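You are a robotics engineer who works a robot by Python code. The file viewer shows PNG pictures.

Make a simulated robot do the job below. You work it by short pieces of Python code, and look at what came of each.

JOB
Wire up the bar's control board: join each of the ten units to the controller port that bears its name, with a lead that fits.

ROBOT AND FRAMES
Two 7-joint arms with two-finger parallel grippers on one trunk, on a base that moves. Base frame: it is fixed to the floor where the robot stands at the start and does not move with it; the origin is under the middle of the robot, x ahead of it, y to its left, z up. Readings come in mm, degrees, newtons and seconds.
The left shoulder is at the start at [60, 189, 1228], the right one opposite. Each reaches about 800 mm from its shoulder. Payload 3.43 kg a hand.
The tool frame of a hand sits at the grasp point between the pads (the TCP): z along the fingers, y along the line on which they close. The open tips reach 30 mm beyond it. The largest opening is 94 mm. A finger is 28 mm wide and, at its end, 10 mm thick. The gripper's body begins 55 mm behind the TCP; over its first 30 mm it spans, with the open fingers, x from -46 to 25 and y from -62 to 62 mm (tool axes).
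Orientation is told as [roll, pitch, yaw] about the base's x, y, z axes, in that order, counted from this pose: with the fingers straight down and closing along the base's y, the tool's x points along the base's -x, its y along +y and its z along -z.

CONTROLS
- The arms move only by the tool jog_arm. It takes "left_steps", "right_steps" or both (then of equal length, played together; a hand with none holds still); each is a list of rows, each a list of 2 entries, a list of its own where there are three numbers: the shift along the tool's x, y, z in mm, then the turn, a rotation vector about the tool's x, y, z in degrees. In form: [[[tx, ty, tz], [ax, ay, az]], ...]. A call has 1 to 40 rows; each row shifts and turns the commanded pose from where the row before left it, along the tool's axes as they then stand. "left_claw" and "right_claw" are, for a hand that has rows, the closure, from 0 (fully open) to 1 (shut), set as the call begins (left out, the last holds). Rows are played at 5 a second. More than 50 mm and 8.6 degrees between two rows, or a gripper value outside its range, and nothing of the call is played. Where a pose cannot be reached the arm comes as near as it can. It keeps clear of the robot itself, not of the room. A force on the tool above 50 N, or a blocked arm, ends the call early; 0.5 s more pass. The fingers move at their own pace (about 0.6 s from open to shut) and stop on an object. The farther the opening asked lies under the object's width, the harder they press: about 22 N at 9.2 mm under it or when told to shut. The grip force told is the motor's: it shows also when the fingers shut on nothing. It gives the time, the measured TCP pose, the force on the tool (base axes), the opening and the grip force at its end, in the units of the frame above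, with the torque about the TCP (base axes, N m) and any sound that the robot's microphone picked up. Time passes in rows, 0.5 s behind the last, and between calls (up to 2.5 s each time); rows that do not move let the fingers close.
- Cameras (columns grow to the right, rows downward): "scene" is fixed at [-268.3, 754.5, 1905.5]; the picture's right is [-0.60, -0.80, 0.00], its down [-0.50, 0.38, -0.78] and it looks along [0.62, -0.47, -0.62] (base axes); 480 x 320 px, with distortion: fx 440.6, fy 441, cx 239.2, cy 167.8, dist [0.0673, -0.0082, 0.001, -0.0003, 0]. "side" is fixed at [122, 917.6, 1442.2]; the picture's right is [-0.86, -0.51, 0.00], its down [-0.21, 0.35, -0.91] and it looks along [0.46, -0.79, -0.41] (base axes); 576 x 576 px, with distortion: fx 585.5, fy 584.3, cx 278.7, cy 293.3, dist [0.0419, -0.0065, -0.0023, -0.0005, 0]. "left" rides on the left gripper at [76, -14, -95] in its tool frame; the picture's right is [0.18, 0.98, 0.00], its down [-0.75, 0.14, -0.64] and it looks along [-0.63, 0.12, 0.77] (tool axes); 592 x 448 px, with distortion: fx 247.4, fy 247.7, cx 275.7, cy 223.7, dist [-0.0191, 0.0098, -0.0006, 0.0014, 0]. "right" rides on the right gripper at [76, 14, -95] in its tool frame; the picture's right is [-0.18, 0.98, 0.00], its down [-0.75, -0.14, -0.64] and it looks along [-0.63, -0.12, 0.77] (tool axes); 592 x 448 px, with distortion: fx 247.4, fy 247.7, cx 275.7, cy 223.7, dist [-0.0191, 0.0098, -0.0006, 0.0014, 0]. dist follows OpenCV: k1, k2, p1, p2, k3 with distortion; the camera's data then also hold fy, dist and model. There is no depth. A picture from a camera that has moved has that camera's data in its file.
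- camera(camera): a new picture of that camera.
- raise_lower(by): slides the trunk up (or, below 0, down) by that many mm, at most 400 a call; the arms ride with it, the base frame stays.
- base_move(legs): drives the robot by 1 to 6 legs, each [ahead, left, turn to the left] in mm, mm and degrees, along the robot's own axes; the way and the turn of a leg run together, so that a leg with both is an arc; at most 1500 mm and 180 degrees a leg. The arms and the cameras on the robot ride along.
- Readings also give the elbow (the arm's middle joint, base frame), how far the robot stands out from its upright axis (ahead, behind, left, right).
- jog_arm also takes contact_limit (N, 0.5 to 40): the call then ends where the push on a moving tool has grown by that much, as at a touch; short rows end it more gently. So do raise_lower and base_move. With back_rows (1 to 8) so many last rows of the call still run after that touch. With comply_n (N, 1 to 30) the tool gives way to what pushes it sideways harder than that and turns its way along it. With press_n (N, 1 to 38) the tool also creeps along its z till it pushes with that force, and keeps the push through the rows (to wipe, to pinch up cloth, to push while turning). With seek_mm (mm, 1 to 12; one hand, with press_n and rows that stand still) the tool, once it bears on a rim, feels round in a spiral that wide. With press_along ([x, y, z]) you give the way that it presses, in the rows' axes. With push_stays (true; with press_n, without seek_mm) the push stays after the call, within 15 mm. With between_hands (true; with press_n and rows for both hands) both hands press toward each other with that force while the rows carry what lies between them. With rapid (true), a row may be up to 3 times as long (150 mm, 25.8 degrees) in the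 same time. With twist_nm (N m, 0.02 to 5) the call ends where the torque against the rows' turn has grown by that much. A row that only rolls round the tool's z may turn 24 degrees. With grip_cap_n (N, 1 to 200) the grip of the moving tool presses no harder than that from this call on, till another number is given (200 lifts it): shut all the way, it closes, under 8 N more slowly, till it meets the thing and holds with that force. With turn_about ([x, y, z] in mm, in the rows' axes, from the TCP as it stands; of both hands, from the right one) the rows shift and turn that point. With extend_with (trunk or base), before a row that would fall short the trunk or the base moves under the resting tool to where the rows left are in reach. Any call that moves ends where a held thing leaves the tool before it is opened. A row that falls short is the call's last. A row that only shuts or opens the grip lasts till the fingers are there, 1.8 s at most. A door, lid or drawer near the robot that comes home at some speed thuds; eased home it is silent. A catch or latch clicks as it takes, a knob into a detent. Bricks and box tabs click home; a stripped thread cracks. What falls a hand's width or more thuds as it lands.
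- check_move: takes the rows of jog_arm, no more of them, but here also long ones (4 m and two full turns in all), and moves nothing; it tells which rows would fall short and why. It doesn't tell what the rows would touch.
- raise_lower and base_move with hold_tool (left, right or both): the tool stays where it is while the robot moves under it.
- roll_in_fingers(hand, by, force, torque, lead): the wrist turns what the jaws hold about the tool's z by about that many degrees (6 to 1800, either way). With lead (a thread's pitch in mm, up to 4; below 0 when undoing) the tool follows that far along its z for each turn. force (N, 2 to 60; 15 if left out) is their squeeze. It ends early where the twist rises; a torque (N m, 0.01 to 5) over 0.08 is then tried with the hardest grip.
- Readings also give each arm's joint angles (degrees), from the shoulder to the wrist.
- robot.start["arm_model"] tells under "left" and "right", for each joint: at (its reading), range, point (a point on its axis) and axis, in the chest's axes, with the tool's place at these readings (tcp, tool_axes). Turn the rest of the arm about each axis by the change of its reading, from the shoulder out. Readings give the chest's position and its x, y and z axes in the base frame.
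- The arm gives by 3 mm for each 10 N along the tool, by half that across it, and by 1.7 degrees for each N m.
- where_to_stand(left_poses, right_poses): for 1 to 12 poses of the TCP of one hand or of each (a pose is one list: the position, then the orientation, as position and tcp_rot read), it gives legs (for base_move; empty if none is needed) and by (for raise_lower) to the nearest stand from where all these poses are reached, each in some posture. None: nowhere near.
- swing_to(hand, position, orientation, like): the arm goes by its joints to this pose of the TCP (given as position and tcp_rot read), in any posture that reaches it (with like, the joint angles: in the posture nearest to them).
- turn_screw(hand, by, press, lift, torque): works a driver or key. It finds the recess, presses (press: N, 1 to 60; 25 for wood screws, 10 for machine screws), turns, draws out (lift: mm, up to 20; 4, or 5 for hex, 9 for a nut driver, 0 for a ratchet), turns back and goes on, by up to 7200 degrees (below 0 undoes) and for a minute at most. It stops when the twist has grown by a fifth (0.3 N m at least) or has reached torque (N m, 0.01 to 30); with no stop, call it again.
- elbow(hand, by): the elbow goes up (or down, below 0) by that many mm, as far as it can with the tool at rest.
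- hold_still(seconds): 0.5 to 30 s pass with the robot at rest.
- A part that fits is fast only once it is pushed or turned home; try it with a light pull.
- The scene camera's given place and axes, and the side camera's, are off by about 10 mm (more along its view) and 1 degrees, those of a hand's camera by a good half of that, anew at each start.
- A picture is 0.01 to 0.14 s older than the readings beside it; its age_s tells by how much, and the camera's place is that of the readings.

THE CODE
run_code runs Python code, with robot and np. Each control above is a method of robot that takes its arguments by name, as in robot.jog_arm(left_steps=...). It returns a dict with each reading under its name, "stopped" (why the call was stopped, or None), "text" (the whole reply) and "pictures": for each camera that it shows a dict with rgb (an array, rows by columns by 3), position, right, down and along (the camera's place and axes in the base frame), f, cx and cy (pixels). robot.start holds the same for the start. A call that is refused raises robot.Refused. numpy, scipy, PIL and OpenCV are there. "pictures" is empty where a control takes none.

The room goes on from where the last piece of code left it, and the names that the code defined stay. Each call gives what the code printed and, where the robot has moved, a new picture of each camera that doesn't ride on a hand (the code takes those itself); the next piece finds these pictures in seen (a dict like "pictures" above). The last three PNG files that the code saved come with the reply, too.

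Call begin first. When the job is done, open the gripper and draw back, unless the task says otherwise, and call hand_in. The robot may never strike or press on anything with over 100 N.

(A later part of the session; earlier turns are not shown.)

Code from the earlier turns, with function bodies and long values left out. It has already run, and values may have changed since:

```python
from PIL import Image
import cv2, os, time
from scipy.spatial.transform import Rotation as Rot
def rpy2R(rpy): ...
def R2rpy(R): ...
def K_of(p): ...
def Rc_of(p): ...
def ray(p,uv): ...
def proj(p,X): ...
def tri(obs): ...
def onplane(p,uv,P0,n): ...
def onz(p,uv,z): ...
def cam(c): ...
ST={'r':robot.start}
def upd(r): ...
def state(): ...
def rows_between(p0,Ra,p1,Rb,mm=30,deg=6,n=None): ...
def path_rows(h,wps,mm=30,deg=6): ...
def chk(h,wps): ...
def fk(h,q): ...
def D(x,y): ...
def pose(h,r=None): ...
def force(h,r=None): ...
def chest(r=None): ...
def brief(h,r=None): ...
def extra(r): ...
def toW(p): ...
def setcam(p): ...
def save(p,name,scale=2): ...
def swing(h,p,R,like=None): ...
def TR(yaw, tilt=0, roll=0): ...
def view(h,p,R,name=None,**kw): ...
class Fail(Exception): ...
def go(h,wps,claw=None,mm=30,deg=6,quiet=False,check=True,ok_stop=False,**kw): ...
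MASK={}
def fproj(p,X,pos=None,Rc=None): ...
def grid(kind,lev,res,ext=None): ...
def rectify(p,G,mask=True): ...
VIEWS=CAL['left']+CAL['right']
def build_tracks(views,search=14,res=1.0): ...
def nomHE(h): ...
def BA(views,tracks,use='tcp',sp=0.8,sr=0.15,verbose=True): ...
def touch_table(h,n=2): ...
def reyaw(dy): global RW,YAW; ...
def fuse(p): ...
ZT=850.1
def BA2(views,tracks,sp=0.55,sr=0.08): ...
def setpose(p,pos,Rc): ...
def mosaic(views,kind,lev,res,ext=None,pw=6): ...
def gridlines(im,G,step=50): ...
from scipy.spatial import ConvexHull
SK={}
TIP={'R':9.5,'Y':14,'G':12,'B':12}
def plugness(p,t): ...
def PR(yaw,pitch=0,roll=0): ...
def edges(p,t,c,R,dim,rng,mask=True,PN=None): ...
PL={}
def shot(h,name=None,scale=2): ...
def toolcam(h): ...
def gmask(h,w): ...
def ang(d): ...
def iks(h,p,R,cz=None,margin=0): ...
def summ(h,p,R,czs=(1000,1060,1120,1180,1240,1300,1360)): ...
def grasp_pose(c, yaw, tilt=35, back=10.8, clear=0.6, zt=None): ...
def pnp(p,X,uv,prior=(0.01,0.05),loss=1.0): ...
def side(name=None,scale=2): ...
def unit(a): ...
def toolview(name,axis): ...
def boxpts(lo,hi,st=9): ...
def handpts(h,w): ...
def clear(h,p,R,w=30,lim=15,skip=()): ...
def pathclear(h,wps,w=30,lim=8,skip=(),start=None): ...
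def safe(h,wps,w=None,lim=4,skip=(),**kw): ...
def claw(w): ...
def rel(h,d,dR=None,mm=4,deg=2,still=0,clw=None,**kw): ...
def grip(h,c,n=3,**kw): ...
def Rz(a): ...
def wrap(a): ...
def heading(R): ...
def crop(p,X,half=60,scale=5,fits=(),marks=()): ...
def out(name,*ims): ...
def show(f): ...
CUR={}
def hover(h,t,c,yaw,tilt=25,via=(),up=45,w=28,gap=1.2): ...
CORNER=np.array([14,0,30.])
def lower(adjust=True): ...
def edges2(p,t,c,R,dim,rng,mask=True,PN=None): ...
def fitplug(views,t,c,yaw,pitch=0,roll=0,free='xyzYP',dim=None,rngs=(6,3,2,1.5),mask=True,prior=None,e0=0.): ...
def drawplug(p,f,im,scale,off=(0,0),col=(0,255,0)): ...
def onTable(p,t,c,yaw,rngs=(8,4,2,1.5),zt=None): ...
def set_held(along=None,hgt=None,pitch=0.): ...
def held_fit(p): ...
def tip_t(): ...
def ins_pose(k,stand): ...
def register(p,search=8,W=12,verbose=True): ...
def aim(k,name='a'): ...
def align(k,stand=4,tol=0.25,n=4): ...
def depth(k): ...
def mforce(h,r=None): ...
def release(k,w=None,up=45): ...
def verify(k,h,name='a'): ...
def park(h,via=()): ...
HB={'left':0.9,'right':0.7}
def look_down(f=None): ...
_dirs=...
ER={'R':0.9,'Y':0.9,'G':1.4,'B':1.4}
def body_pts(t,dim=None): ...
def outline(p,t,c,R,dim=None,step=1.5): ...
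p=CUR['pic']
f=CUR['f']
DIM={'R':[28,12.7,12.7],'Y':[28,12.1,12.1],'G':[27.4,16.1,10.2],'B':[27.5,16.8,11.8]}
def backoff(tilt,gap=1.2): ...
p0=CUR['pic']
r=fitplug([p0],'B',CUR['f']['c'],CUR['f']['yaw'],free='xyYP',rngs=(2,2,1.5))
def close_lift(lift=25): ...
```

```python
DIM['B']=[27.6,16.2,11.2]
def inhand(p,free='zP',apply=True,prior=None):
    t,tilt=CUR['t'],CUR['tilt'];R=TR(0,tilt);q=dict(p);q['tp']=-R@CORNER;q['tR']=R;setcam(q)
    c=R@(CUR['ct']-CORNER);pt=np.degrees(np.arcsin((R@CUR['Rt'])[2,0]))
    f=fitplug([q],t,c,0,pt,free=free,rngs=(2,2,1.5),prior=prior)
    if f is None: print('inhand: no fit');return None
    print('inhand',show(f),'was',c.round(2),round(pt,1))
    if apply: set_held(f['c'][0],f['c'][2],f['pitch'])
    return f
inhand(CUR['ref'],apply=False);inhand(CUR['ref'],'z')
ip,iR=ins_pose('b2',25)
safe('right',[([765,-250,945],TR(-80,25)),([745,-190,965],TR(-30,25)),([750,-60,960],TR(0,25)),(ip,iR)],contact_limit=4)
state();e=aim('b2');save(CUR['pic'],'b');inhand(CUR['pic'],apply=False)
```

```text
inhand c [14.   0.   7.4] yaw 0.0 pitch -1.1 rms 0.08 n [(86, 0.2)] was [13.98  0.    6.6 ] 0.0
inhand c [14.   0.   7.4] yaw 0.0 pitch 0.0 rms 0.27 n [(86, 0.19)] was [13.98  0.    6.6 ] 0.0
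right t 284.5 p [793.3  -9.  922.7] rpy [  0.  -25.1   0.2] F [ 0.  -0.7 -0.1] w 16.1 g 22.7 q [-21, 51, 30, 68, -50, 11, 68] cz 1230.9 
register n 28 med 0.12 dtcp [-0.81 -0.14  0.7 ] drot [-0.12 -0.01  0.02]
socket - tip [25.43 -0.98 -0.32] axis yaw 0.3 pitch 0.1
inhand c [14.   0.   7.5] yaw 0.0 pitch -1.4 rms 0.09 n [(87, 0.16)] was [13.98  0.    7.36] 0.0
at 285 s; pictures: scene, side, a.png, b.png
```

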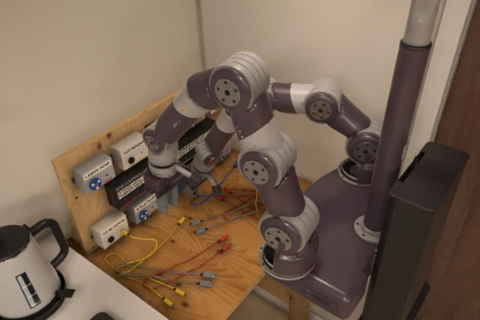

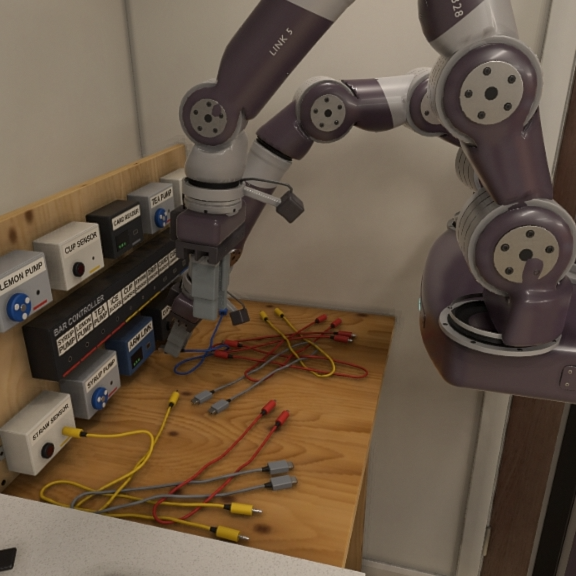

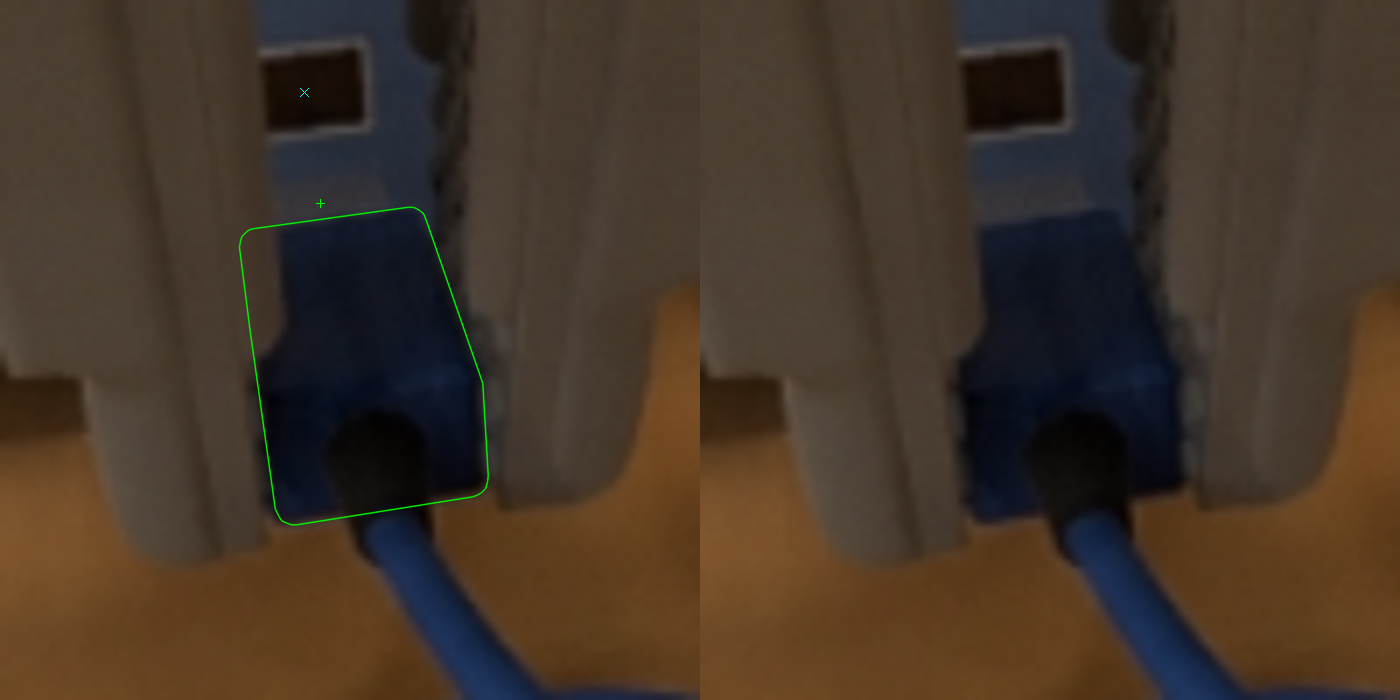

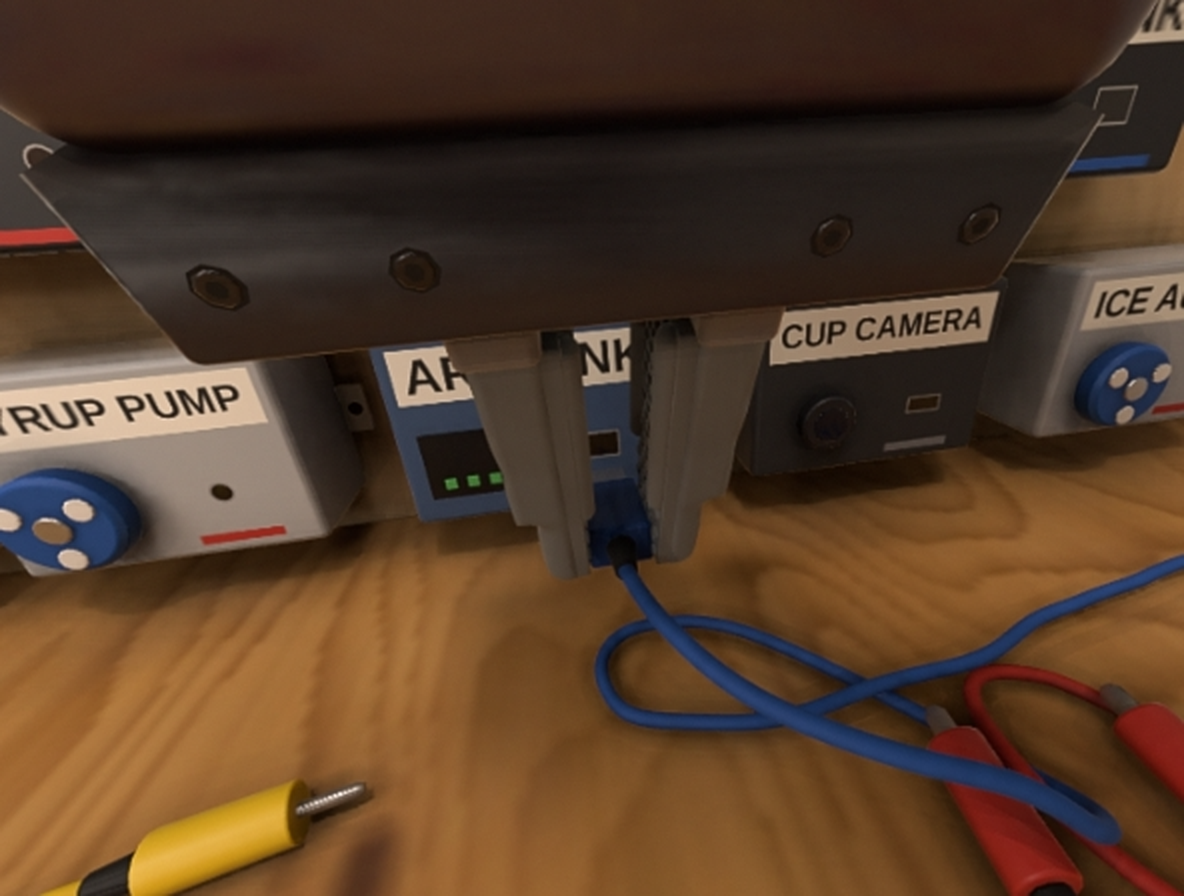

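```python
set_held(14.0,7.4,-0.8)
def heard(r):
    return [l for l in r['text'].split('\n') if 'heard' in l]
def push(k,fmax=20,step=1.2):
    h=CUR['h'];t=CUR['t'];snd=[]
    r=rel(h,[4+TIP[t]+1,0,0],mm=1,contact_limit=6);snd+=heard(r);state();d=depth(k);print('first stop',r['stopped'] is not None,'depth',d.round(2),'F',mforce(h).round(1),snd)
    if d[0]<2.0:
        print('ON THE RIM');aim(k);return False
    last=d[0];n=0
    for i in range(30):
        r=rel(h,[step,0,0],still=3);F=mforce(h);d=depth(k);snd+=heard(r);print('  ',i,F.round(1),d.round(2),heard(r) or '')
        n=n+1 if d[0]-last<0.15 else 0;last=max(last,d[0])
        if F[0]<-fmax or np.abs(F[1:]).max()>12: break
        if snd and n>=2 and F[0]<-11: break
    CUR['seat']=d;aim(k);return bool(snd)
def unload(k,pull=2.0):
    h=CUR['h']
    for i in range(16):
        F=mforce(h);r=rel(h,[-2.0 if F[0]<-4 else -1,0,0],still=3);F=mforce(h)
        if F[0]>pull: break
    d=depth(k);print('pull test',F.round(1),'depth',d.round(2),'was',CUR['seat'].round(2),heard(r))
    if d[0]<CUR['seat'][0]-0.7 or F[0]<=pull: raise Fail('came out')
    rel(h,[1.2,0,0])
e=align('b2');print(push('b2'))
```

```text
register n 28 med 0.11 dtcp [-0.81 -0.14  0.69] drot [-0.12 -0.02  0.02]
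socket - tip [25.4  -0.98  0.01] axis yaw 0.3 pitch -0.7
register n 32 med 0.10 dtcp [ 0.69 -0.4   0.04] drot [-0.05 -0.01 -0.  ]
socket - tip [ 3.01 -0.53  1.13] axis yaw 0.2 pitch -0.1
register n 32 med 0.10 dtcp [-0.2   0.11 -0.1 ] drot [-0.02 -0.02  0.03]
socket - tip [3.48 0.11 0.06] axis yaw 0.2 pitch -0.1
right t 288.8 p [814.  -10.3 922. ] rpy [ -0.2 -25.7   0.2] F [-1.   0.2  1. ] w 16.1 g 21.7 q [-20, 57, 22, 68, -44, 12, 61] cz 1230.9 
first stop True depth [-0.41 -0.89  0.8 ] F [0.2 1.3 0. ] []
ON THE RIM
register n 31 med 0.11 dtcp [-0.29 -0.28  0.32] drot [-0.01  0.01 -0.01]
socket - tip [ 0.41  0.89 -0.8 ] axis yaw -0.1 pitch -0.1
False
at 291 s; pictures: scene, side, a.png
```

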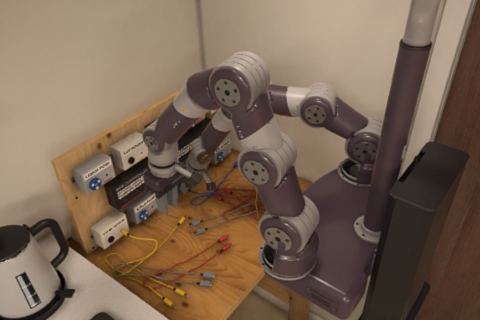

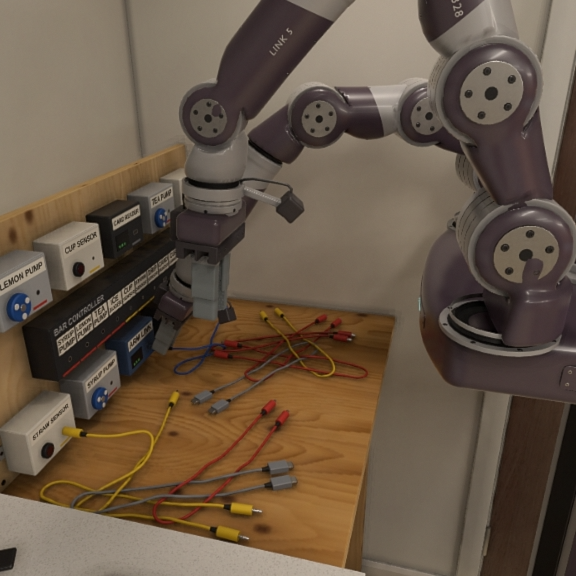

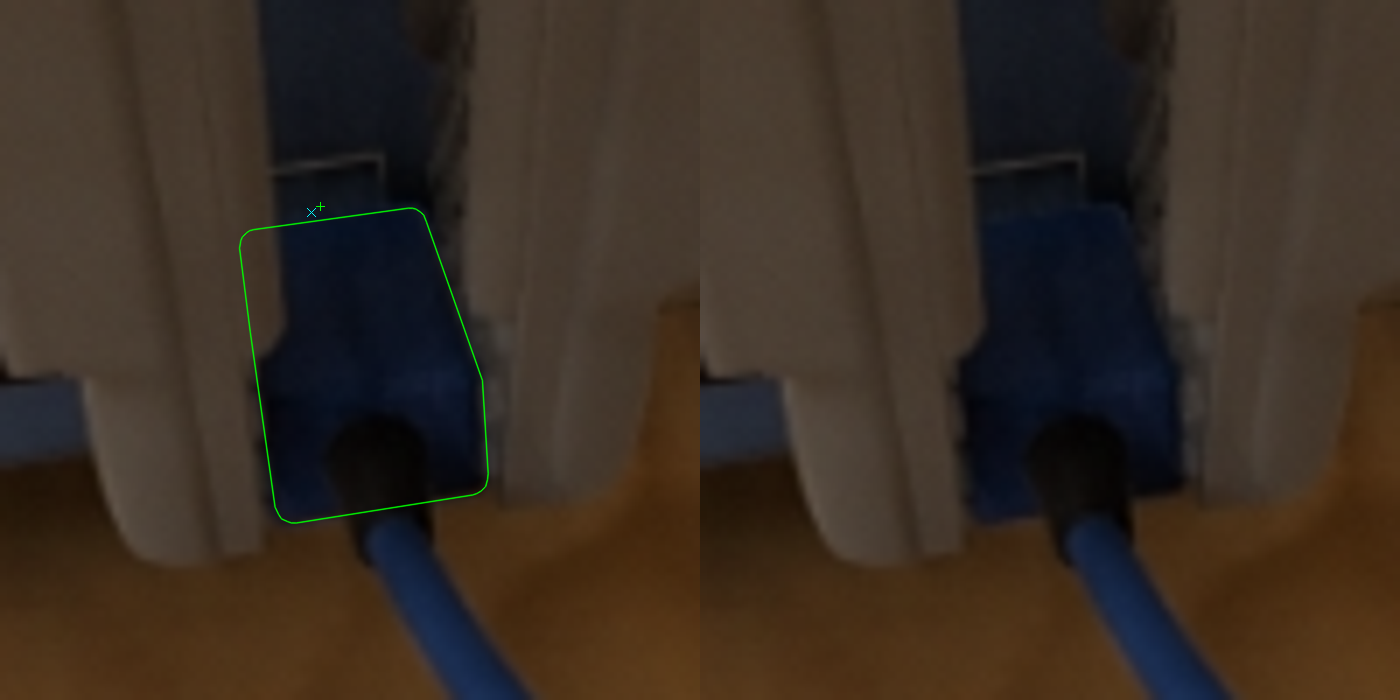

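```python
rel('right',[-12,0,0],mm=3);state();e=aim('b2');inhand(CUR['pic'],apply=False)
```

```text
register n 37 med 0.11 dtcp [-0.07 -0.74  0.21] drot [-0.09  0.01 -0.04]
socket - tip [10.7   0.73 -1.05] axis yaw -0.1 pitch -0.1
inhand: no fit
at 293 s; pictures: scene, side, a.png
```

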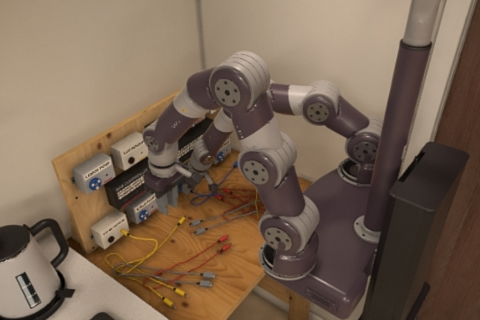

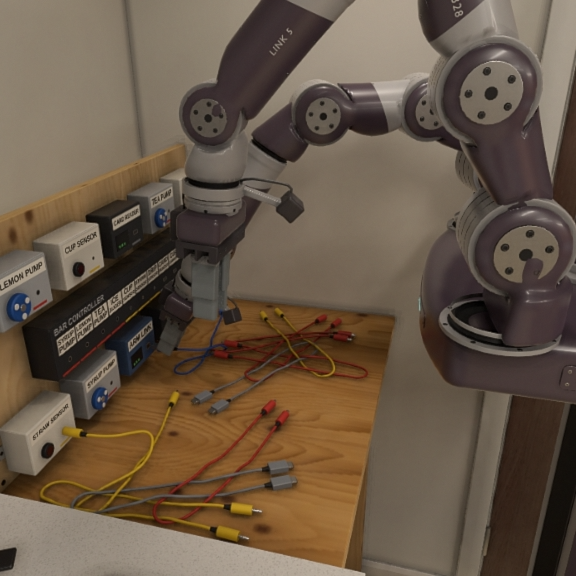

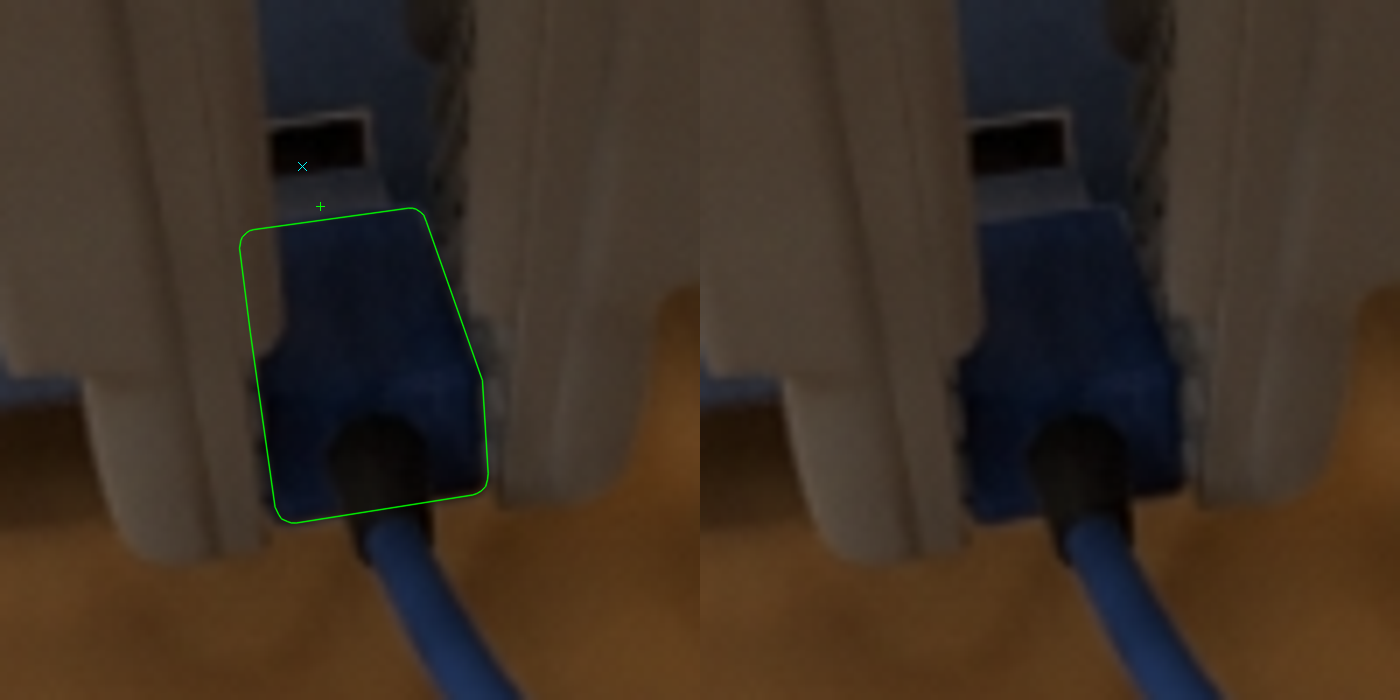

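```python
set_held(14.0,7.4,0.6)
def creep(k,stand=1.0,tol=0.2,off=(0,0),n=25,verbose=True):
    h=CUR['h'];log=[]
    for i in range(n):
        d=-depth(k)+[0,off[0],off[1]];p=CUR['pic'];log.append(d.round(1).tolist());rem=d[0]-stand;lat=np.abs(d[1:]).max()
        dR=CUR['Rt'].T@p['tR'].T;a=np.degrees(Rot.from_matrix(dR).magnitude())
        if rem<0.4 and lat<tol: break
        st=0 if rem<0.2 else (min(rem-5,10) if rem>7 else min(rem,1.5 if lat<0.6 or rem>3 else 0.3))
        mv=np.array([st,0.8*d[1],0.8*d[2]])
        if a>0.6 and rem>4: mv+=p['tR']@tip_t()-CUR['Rt'].T@tip_t()
        else: dR=None
        r=rel(h,mv,dR,mm=3,contact_limit=3,still=1) if st>2 else rel(h,mv,dR,still=2)
        if r['stopped'] or mforce(h)[0]<-3: print('touch',mforce(h).round(1));depth(k);break
    if verbose: print('creep',log,'rot err %.1f'%a)
    return d
TIPD={'B':(11.7,8),'G':(12,4.5),'R':(5.5,5.5),'Y':(3.5,3.5)}
def closeup(k,name='a',gain=None):
    p=CUR['pic'];f=held_fit(p);R=PR(f['yaw'],f['pitch'],f['roll']);t=CUR['t'];tip=p['tp']+p['tR']@tip_t();w,hh=TIPD[t]
    ring=np.array([[0,a*w/2,b*hh/2] for a,b in((1,1),(1,-1),(-1,-1),(-1,1))]) if t in'GB' else np.array([[0,np.cos(a)*w/2,np.sin(a)*w/2] for a in np.linspace(0,6.28,16)])
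    half=36;sc=10;X=f['c']+R[:,0]*8;raw=crop(p,X,half,sc).astype(float);g=gain or min(3.5,105/np.percentile(raw[150:600,250:470].mean(-1),85));raw=(255*(raw*max(g,1)/255).clip(0,1)).astype(np.uint8)
    im=raw.copy();off=((np.array([591,447])-fproj(p,X)).round()-half)*sc;drawplug(p,f,im,sc,off)
    for Pn,col in((tip+ring@R.T,(0,255,0)),(SK[k]+ring,(0,255,255))):
        uv=(np.array([591,447])-fproj(p,Pn)+.5)*sc-.5-off;cv2.polylines(im,[(uv*16).astype(np.int32)],True,col,1,cv2.LINE_AA,4)
    out(name,im,raw)
creep('b2',4.0);closeup('b2','b');creep('b2',1.0);closeup('b2')
```

```text
creep [[10.7, 0.7, -1.7], [8.9, 1.0, -0.2], [8.9, -0.7, -0.3], [8.1, 1.3, -0.4], [6.4, -0.8, -0.4], [6.1, 0.7, 0.6], [6.0, 0.1, -0.1], [4.6, -0.3, 1.1], [3.7, -0.4, -0.2], [2.7, 0.6, -0.1], [3.0, -0.4, -0.2], [3.4, 0.4, -0.2], [4.3, -0.5, -0.1], [3.2, 0.3, -0.1], [3.3, 0.3, -0.1], [3.3, 0.3, -0.1], [4.0, 0.0, -0.3], [3.9, 0.1, -0.3], [4.2, -0.8, 0.8], [4.0, 0.8, 0.7], [3.9, -0.3, -1.1], [3.5, -0.1, 0.2]] rot err 0.3
touch [-4.  -2.   9.8]
creep [[3.5, -0.1, 0.2], [3.2, -0.0, 0.1], [0.8, 0.3, -0.4], [0.6, 0.2, -0.8], [0.4, 0.2, -0.7], [0.0, 0.1, -0.6], [0.0, 0.1, -0.6], [0.1, 0.1, -0.5]] rot err 0.4
at 314 s; pictures: scene, side, b.png, a.png
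```

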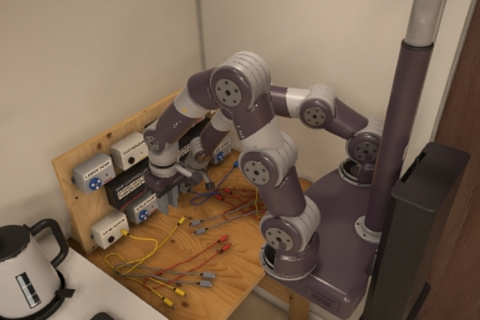

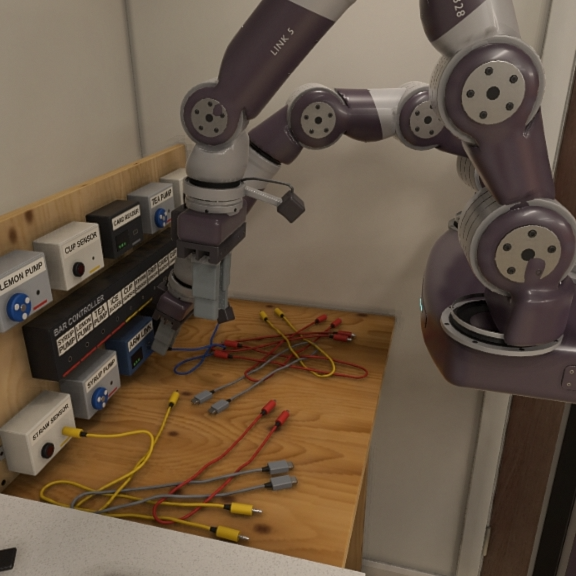

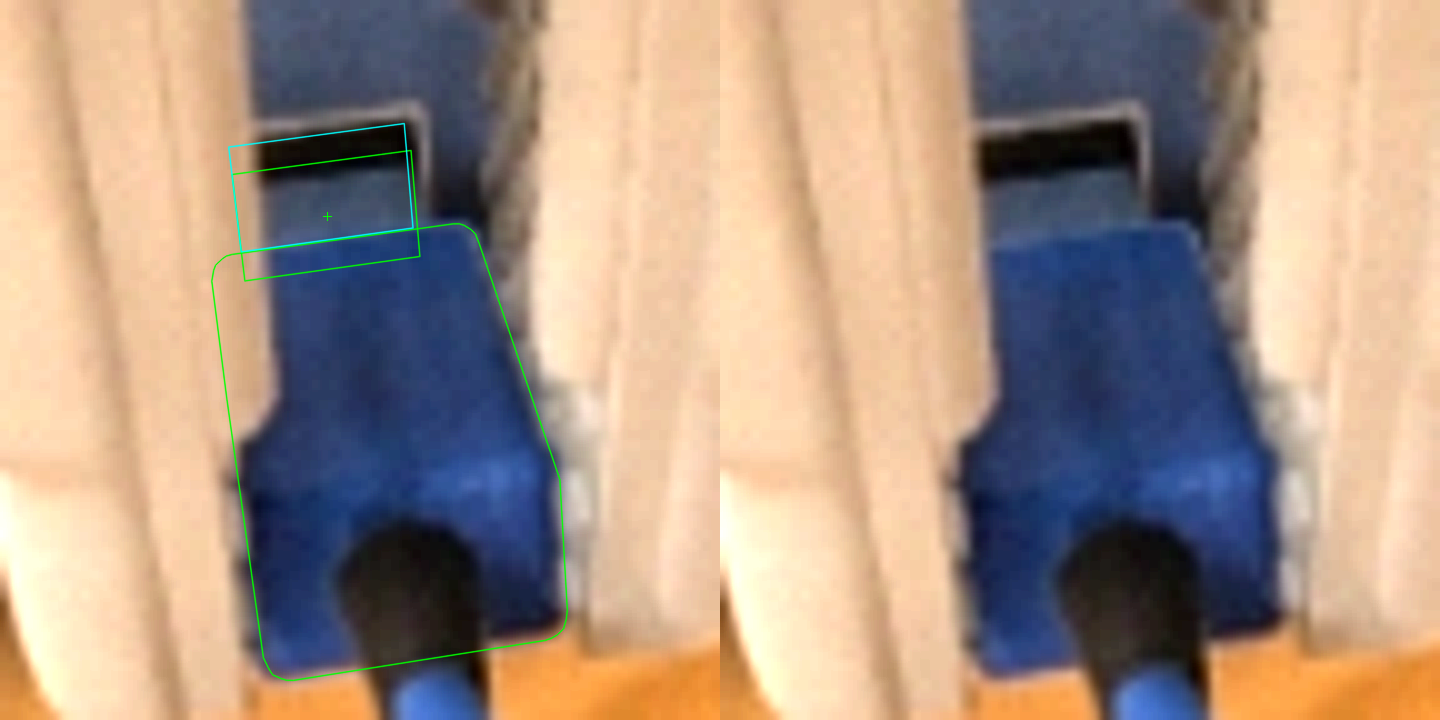

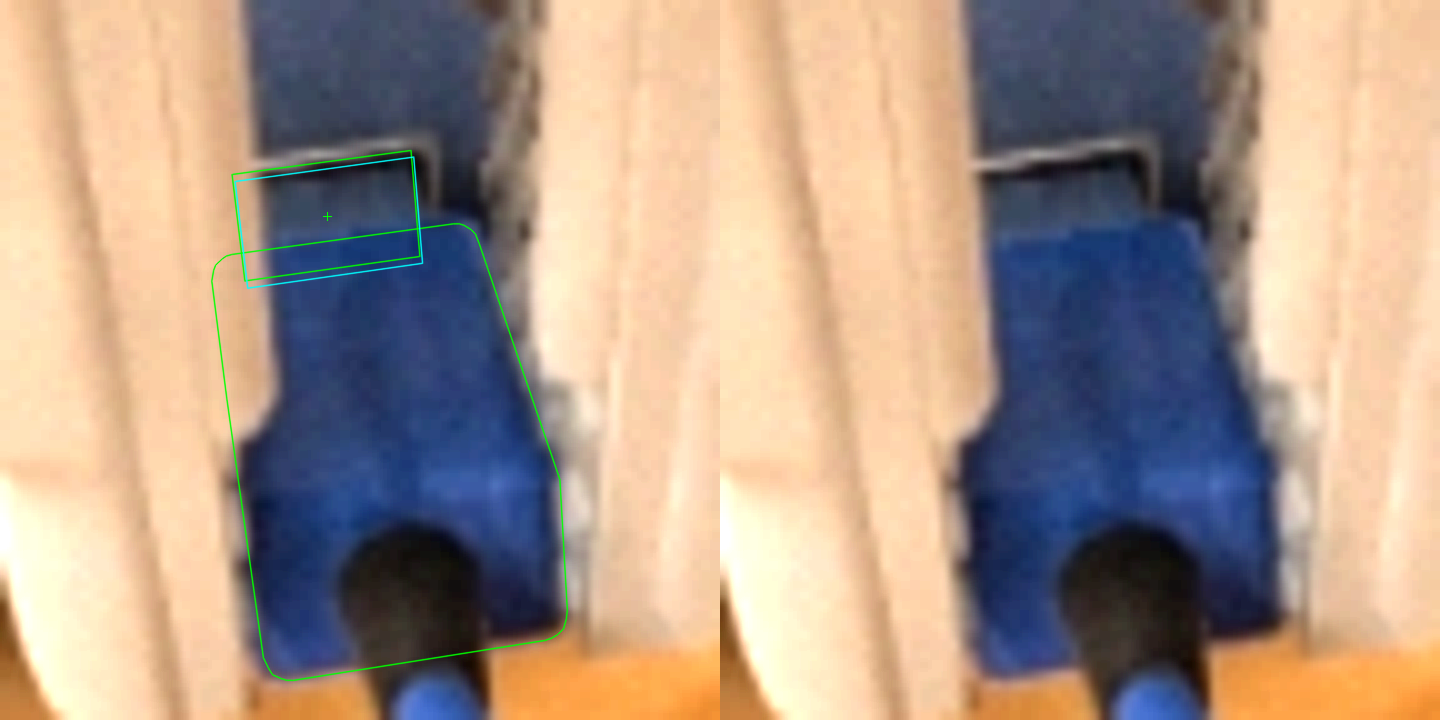

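```python
def feed(k,fmax=18,n=40,step=1.0,g=0.28,rimF=5):
    h=CUR['h'];snd=[];last=-9;c=0;F=mforce(h);d=depth(k)
    for i in range(n):
        lat=F[1:]*(np.abs(F[1:])>1.0);mv=np.r_[step if np.abs(F[1:]).max()<4 else 0,np.clip(g*lat,-1.5,1.5)]
        r=rel(h,mv,still=3);F=mforce(h);d=depth(k);snd+=heard(r);print('  ',i,F.round(1),d.round(2),heard(r) or '')
        c=c+1 if d[0]-last<0.15 else 0;last=max(last,d[0])
        if d[0]<1.5 and F[0]<-rimF and np.abs(F[1:]).max()<4: print('RIM');return 'rim'
        if F[0]<-fmax or np.abs(F[1:]).max()>14: break
        if snd and c>=2 and F[0]<-11: break
    CUR['seat']=d;return 'snap' if snd else 'nosnap'
print(feed('b2'));closeup('b2')
```

```text
0 [-3.   0.1  7.1] [0.18 0.12 0.64] 
   1 [-0.3 -0.5  3.4] [0.13 0.12 0.76] 
   2 [-0.9 -0.6  0.9] [-0.05  0.18  0.87] 
   3 [-2.6 -0.   1.9] [ 1.05 -0.06  0.83] 
   4 [-3.  -0.7  0.5] [1.21 0.   0.86] 
   5 [-3.   0.1  0.4] [ 1.52 -0.11  0.87] 
   6 [-3.9  0.6  0.2] [ 1.71 -0.16  0.86] 
   7 [-2.8  0.9 -0.8] [ 3.25 -0.49  0.89] 
   8 [-3.1  2.8 -1.1] [ 3.49 -0.54  0.9 ] 
   9 [-5.  -0.4  0.9] [ 4.61 -0.42  0.87] 
   10 [-7.5 -0.3  0.8] [ 5.35 -0.4   0.87] 
   11 [-8.6 -0.   1.5] [ 5.69 -0.41  0.87] 
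   12 [-9.7 -0.7  2.4] [ 6.12 -0.4   0.85] 
   13 [-9.4 -0.8  1.1] [ 6.3  -0.39  0.87] 
   14 [-11.2  -0.1   1.3] [ 6.7  -0.38  0.86] 
   15 [-11.2  -0.1  -0.4] [ 6.81 -0.39  0.87] 
   16 [-9.   0.5 -1.5] [10.15 -0.45  0.81] ['heard: snap']
   17 [-11.5   0.2  -0. ] [10.71 -0.44  0.78] 
   18 [-11.2  -0.4   0.4] [10.71 -0.44  0.78] 
   19 [-12.1  -0.1   0.6] [10.71 -0.41  0.78] 
snap
at 332 s; pictures: scene, side, a.png
```

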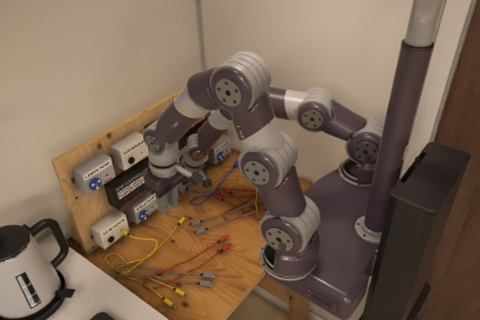

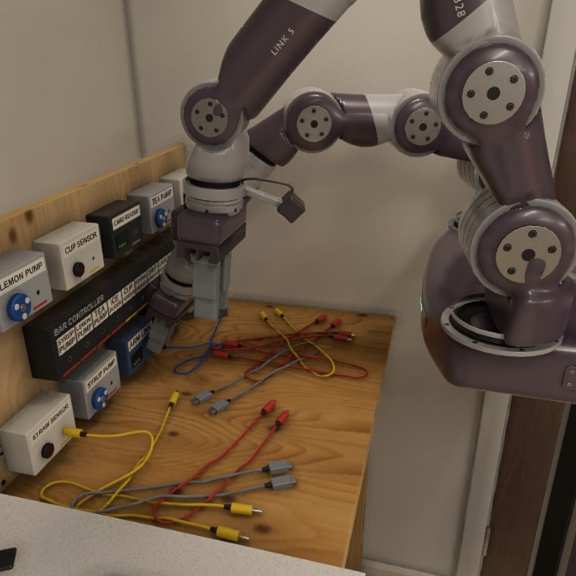

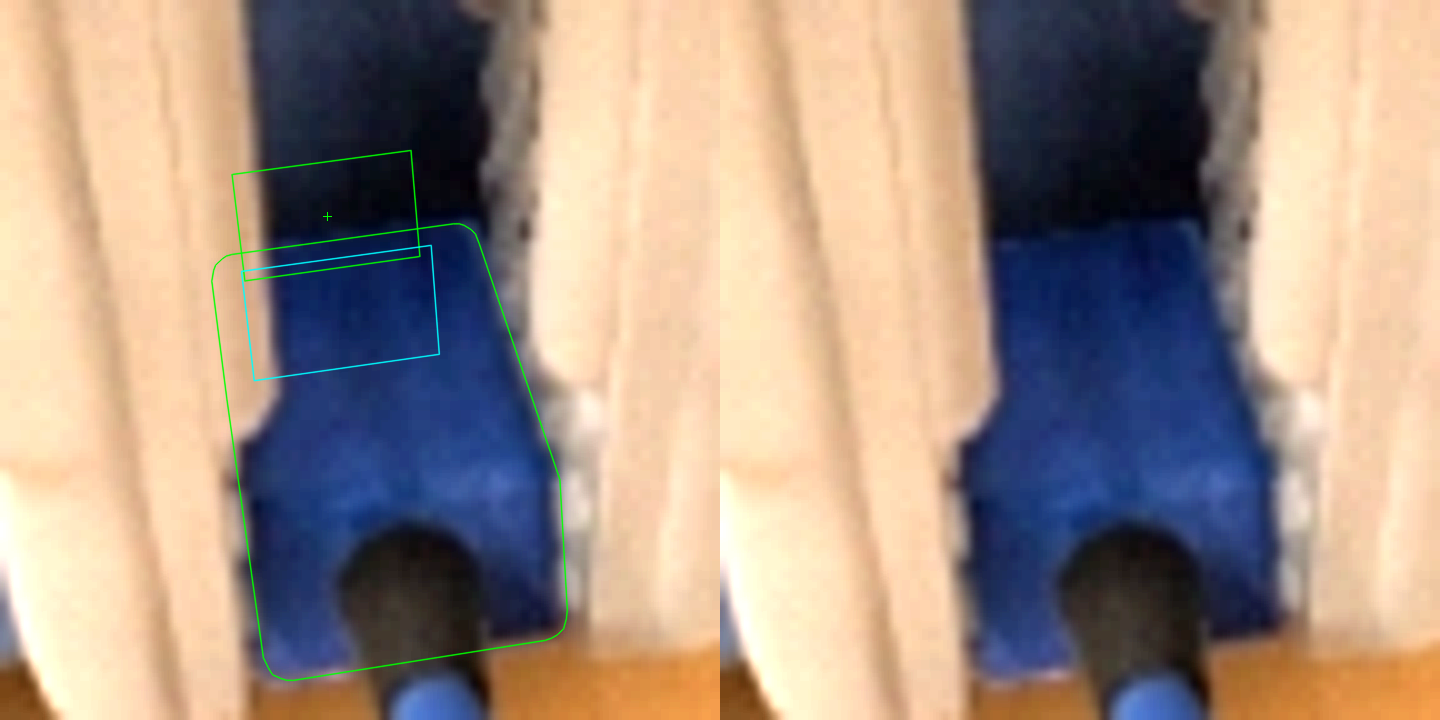

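```python
unload('b2');p=release('b2',up=70)
```

```text
pull test [ 2.1 -3.2 -4.7] depth [10.75 -0.36  0.86] was [10.71 -0.41  0.78] []
right t 339.6 p [829.3 -10.  923.7] rpy [ -0.1 -24.1   0. ] F [-0.1 -0.2 -0.5] w 26.0 g 0.0 q [-19, 63, 13, 68, -30, 16, 46] cz 1231.2 
right t 343.9 p [788.8  -8.  996.3] rpy [  0.2 -24.4   0. ] F [ 0.   0.  -0.4] w 26.0 g 0.1 q [-21, 45, 18, 81, -34, 15, 53] cz 1231.2 
register n 82 med 0.11 dtcp [ 0.43 -0.19  0.37] drot [-0.    0.05 -0.05]
seat gap 0.1
at 344 s; pictures: scene, side, a.png, b.png
```

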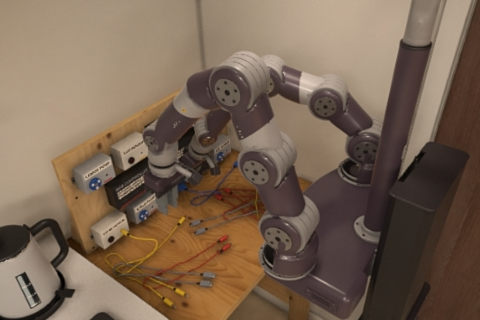

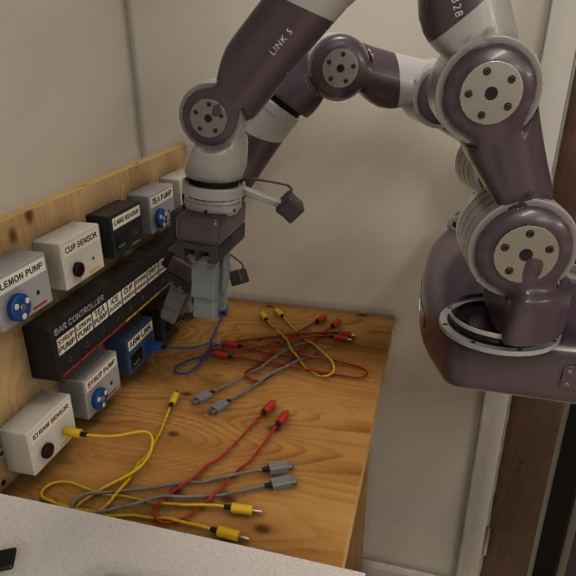

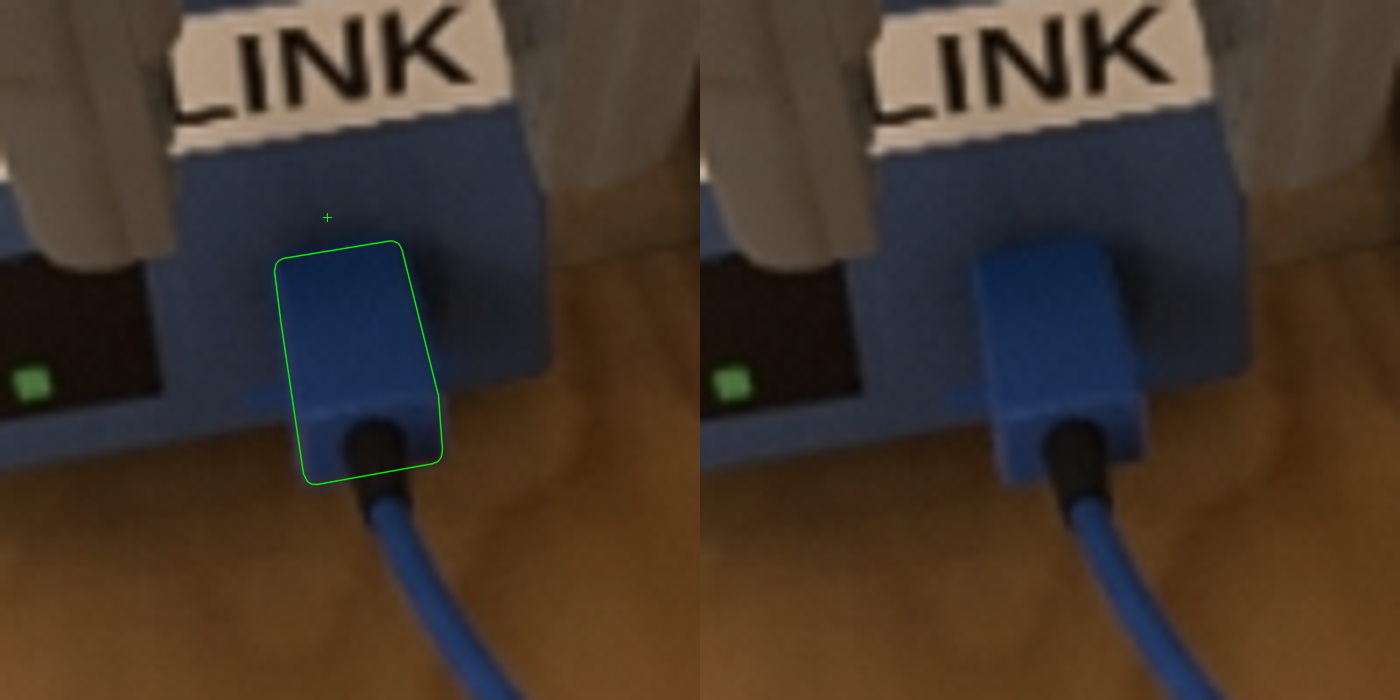

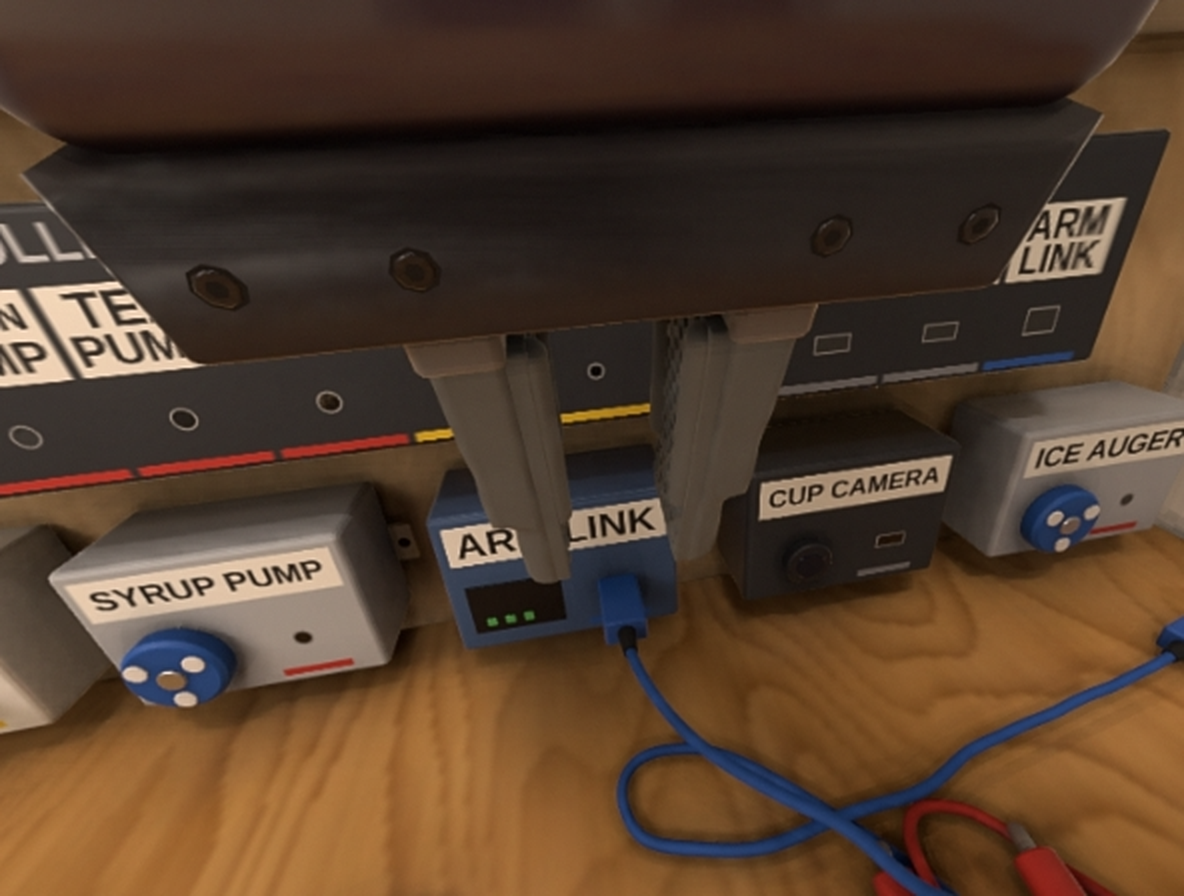

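```python
def rectify(p,G,mask=True):
    uv=np.nan_to_num(fproj(p,G),nan=-99).clip(-99,2000).astype(np.float32)
    im=cv2.remap(p['rgb'],uv[...,0],uv[...,1],cv2.INTER_CUBIC)
    M=p.get('mask',MASK[p['name']]) if (mask and p['name'] in MASK) else np.full(p['rgb'].shape[:2],255,np.uint8)
    m=cv2.remap(M,uv[...,0],uv[...,1],cv2.INTER_NEAREST)
    return im,m>0,uv
SV=[]
def survey(h,poses,ext,names='bc',res=0.45,add=False,**kw):
    global SV
    if not add: SV=[]
    for i,(P,R) in enumerate(poses):
        safe(h,[(P,R)],claw=0,quiet=True,**kw);state();p=shot(h,names[i] if i<len(names) else None);SV.append(p)
    im,G=mosaic(SV,'table',854,res,ext,pw=14);Image.fromarray(gridlines(im,G)).save('a.png');print([p['id'] for p in SV]);brief(h)
survey('right',[([730,-60,1030],TR(0,5)),([730,-200,1030],TR(0,5)),([620,-200,1030],TR(0,0)),([620,-40,1030],TR(0,0))],(480,870,-350,180))
```

```text
[148, 149, 150, 151]
right t 353.1 p [ 617.5  -37.4 1034.2] rpy [-0.1  0.   0.1] F [ 0.1  0.1 -0.6] w 94.4 g 0.0 q [-22, 27, 17, 108, 0, 28, 22] cz 1230.7
at 353 s; pictures: scene, side, b.png, c.png, a.png
```

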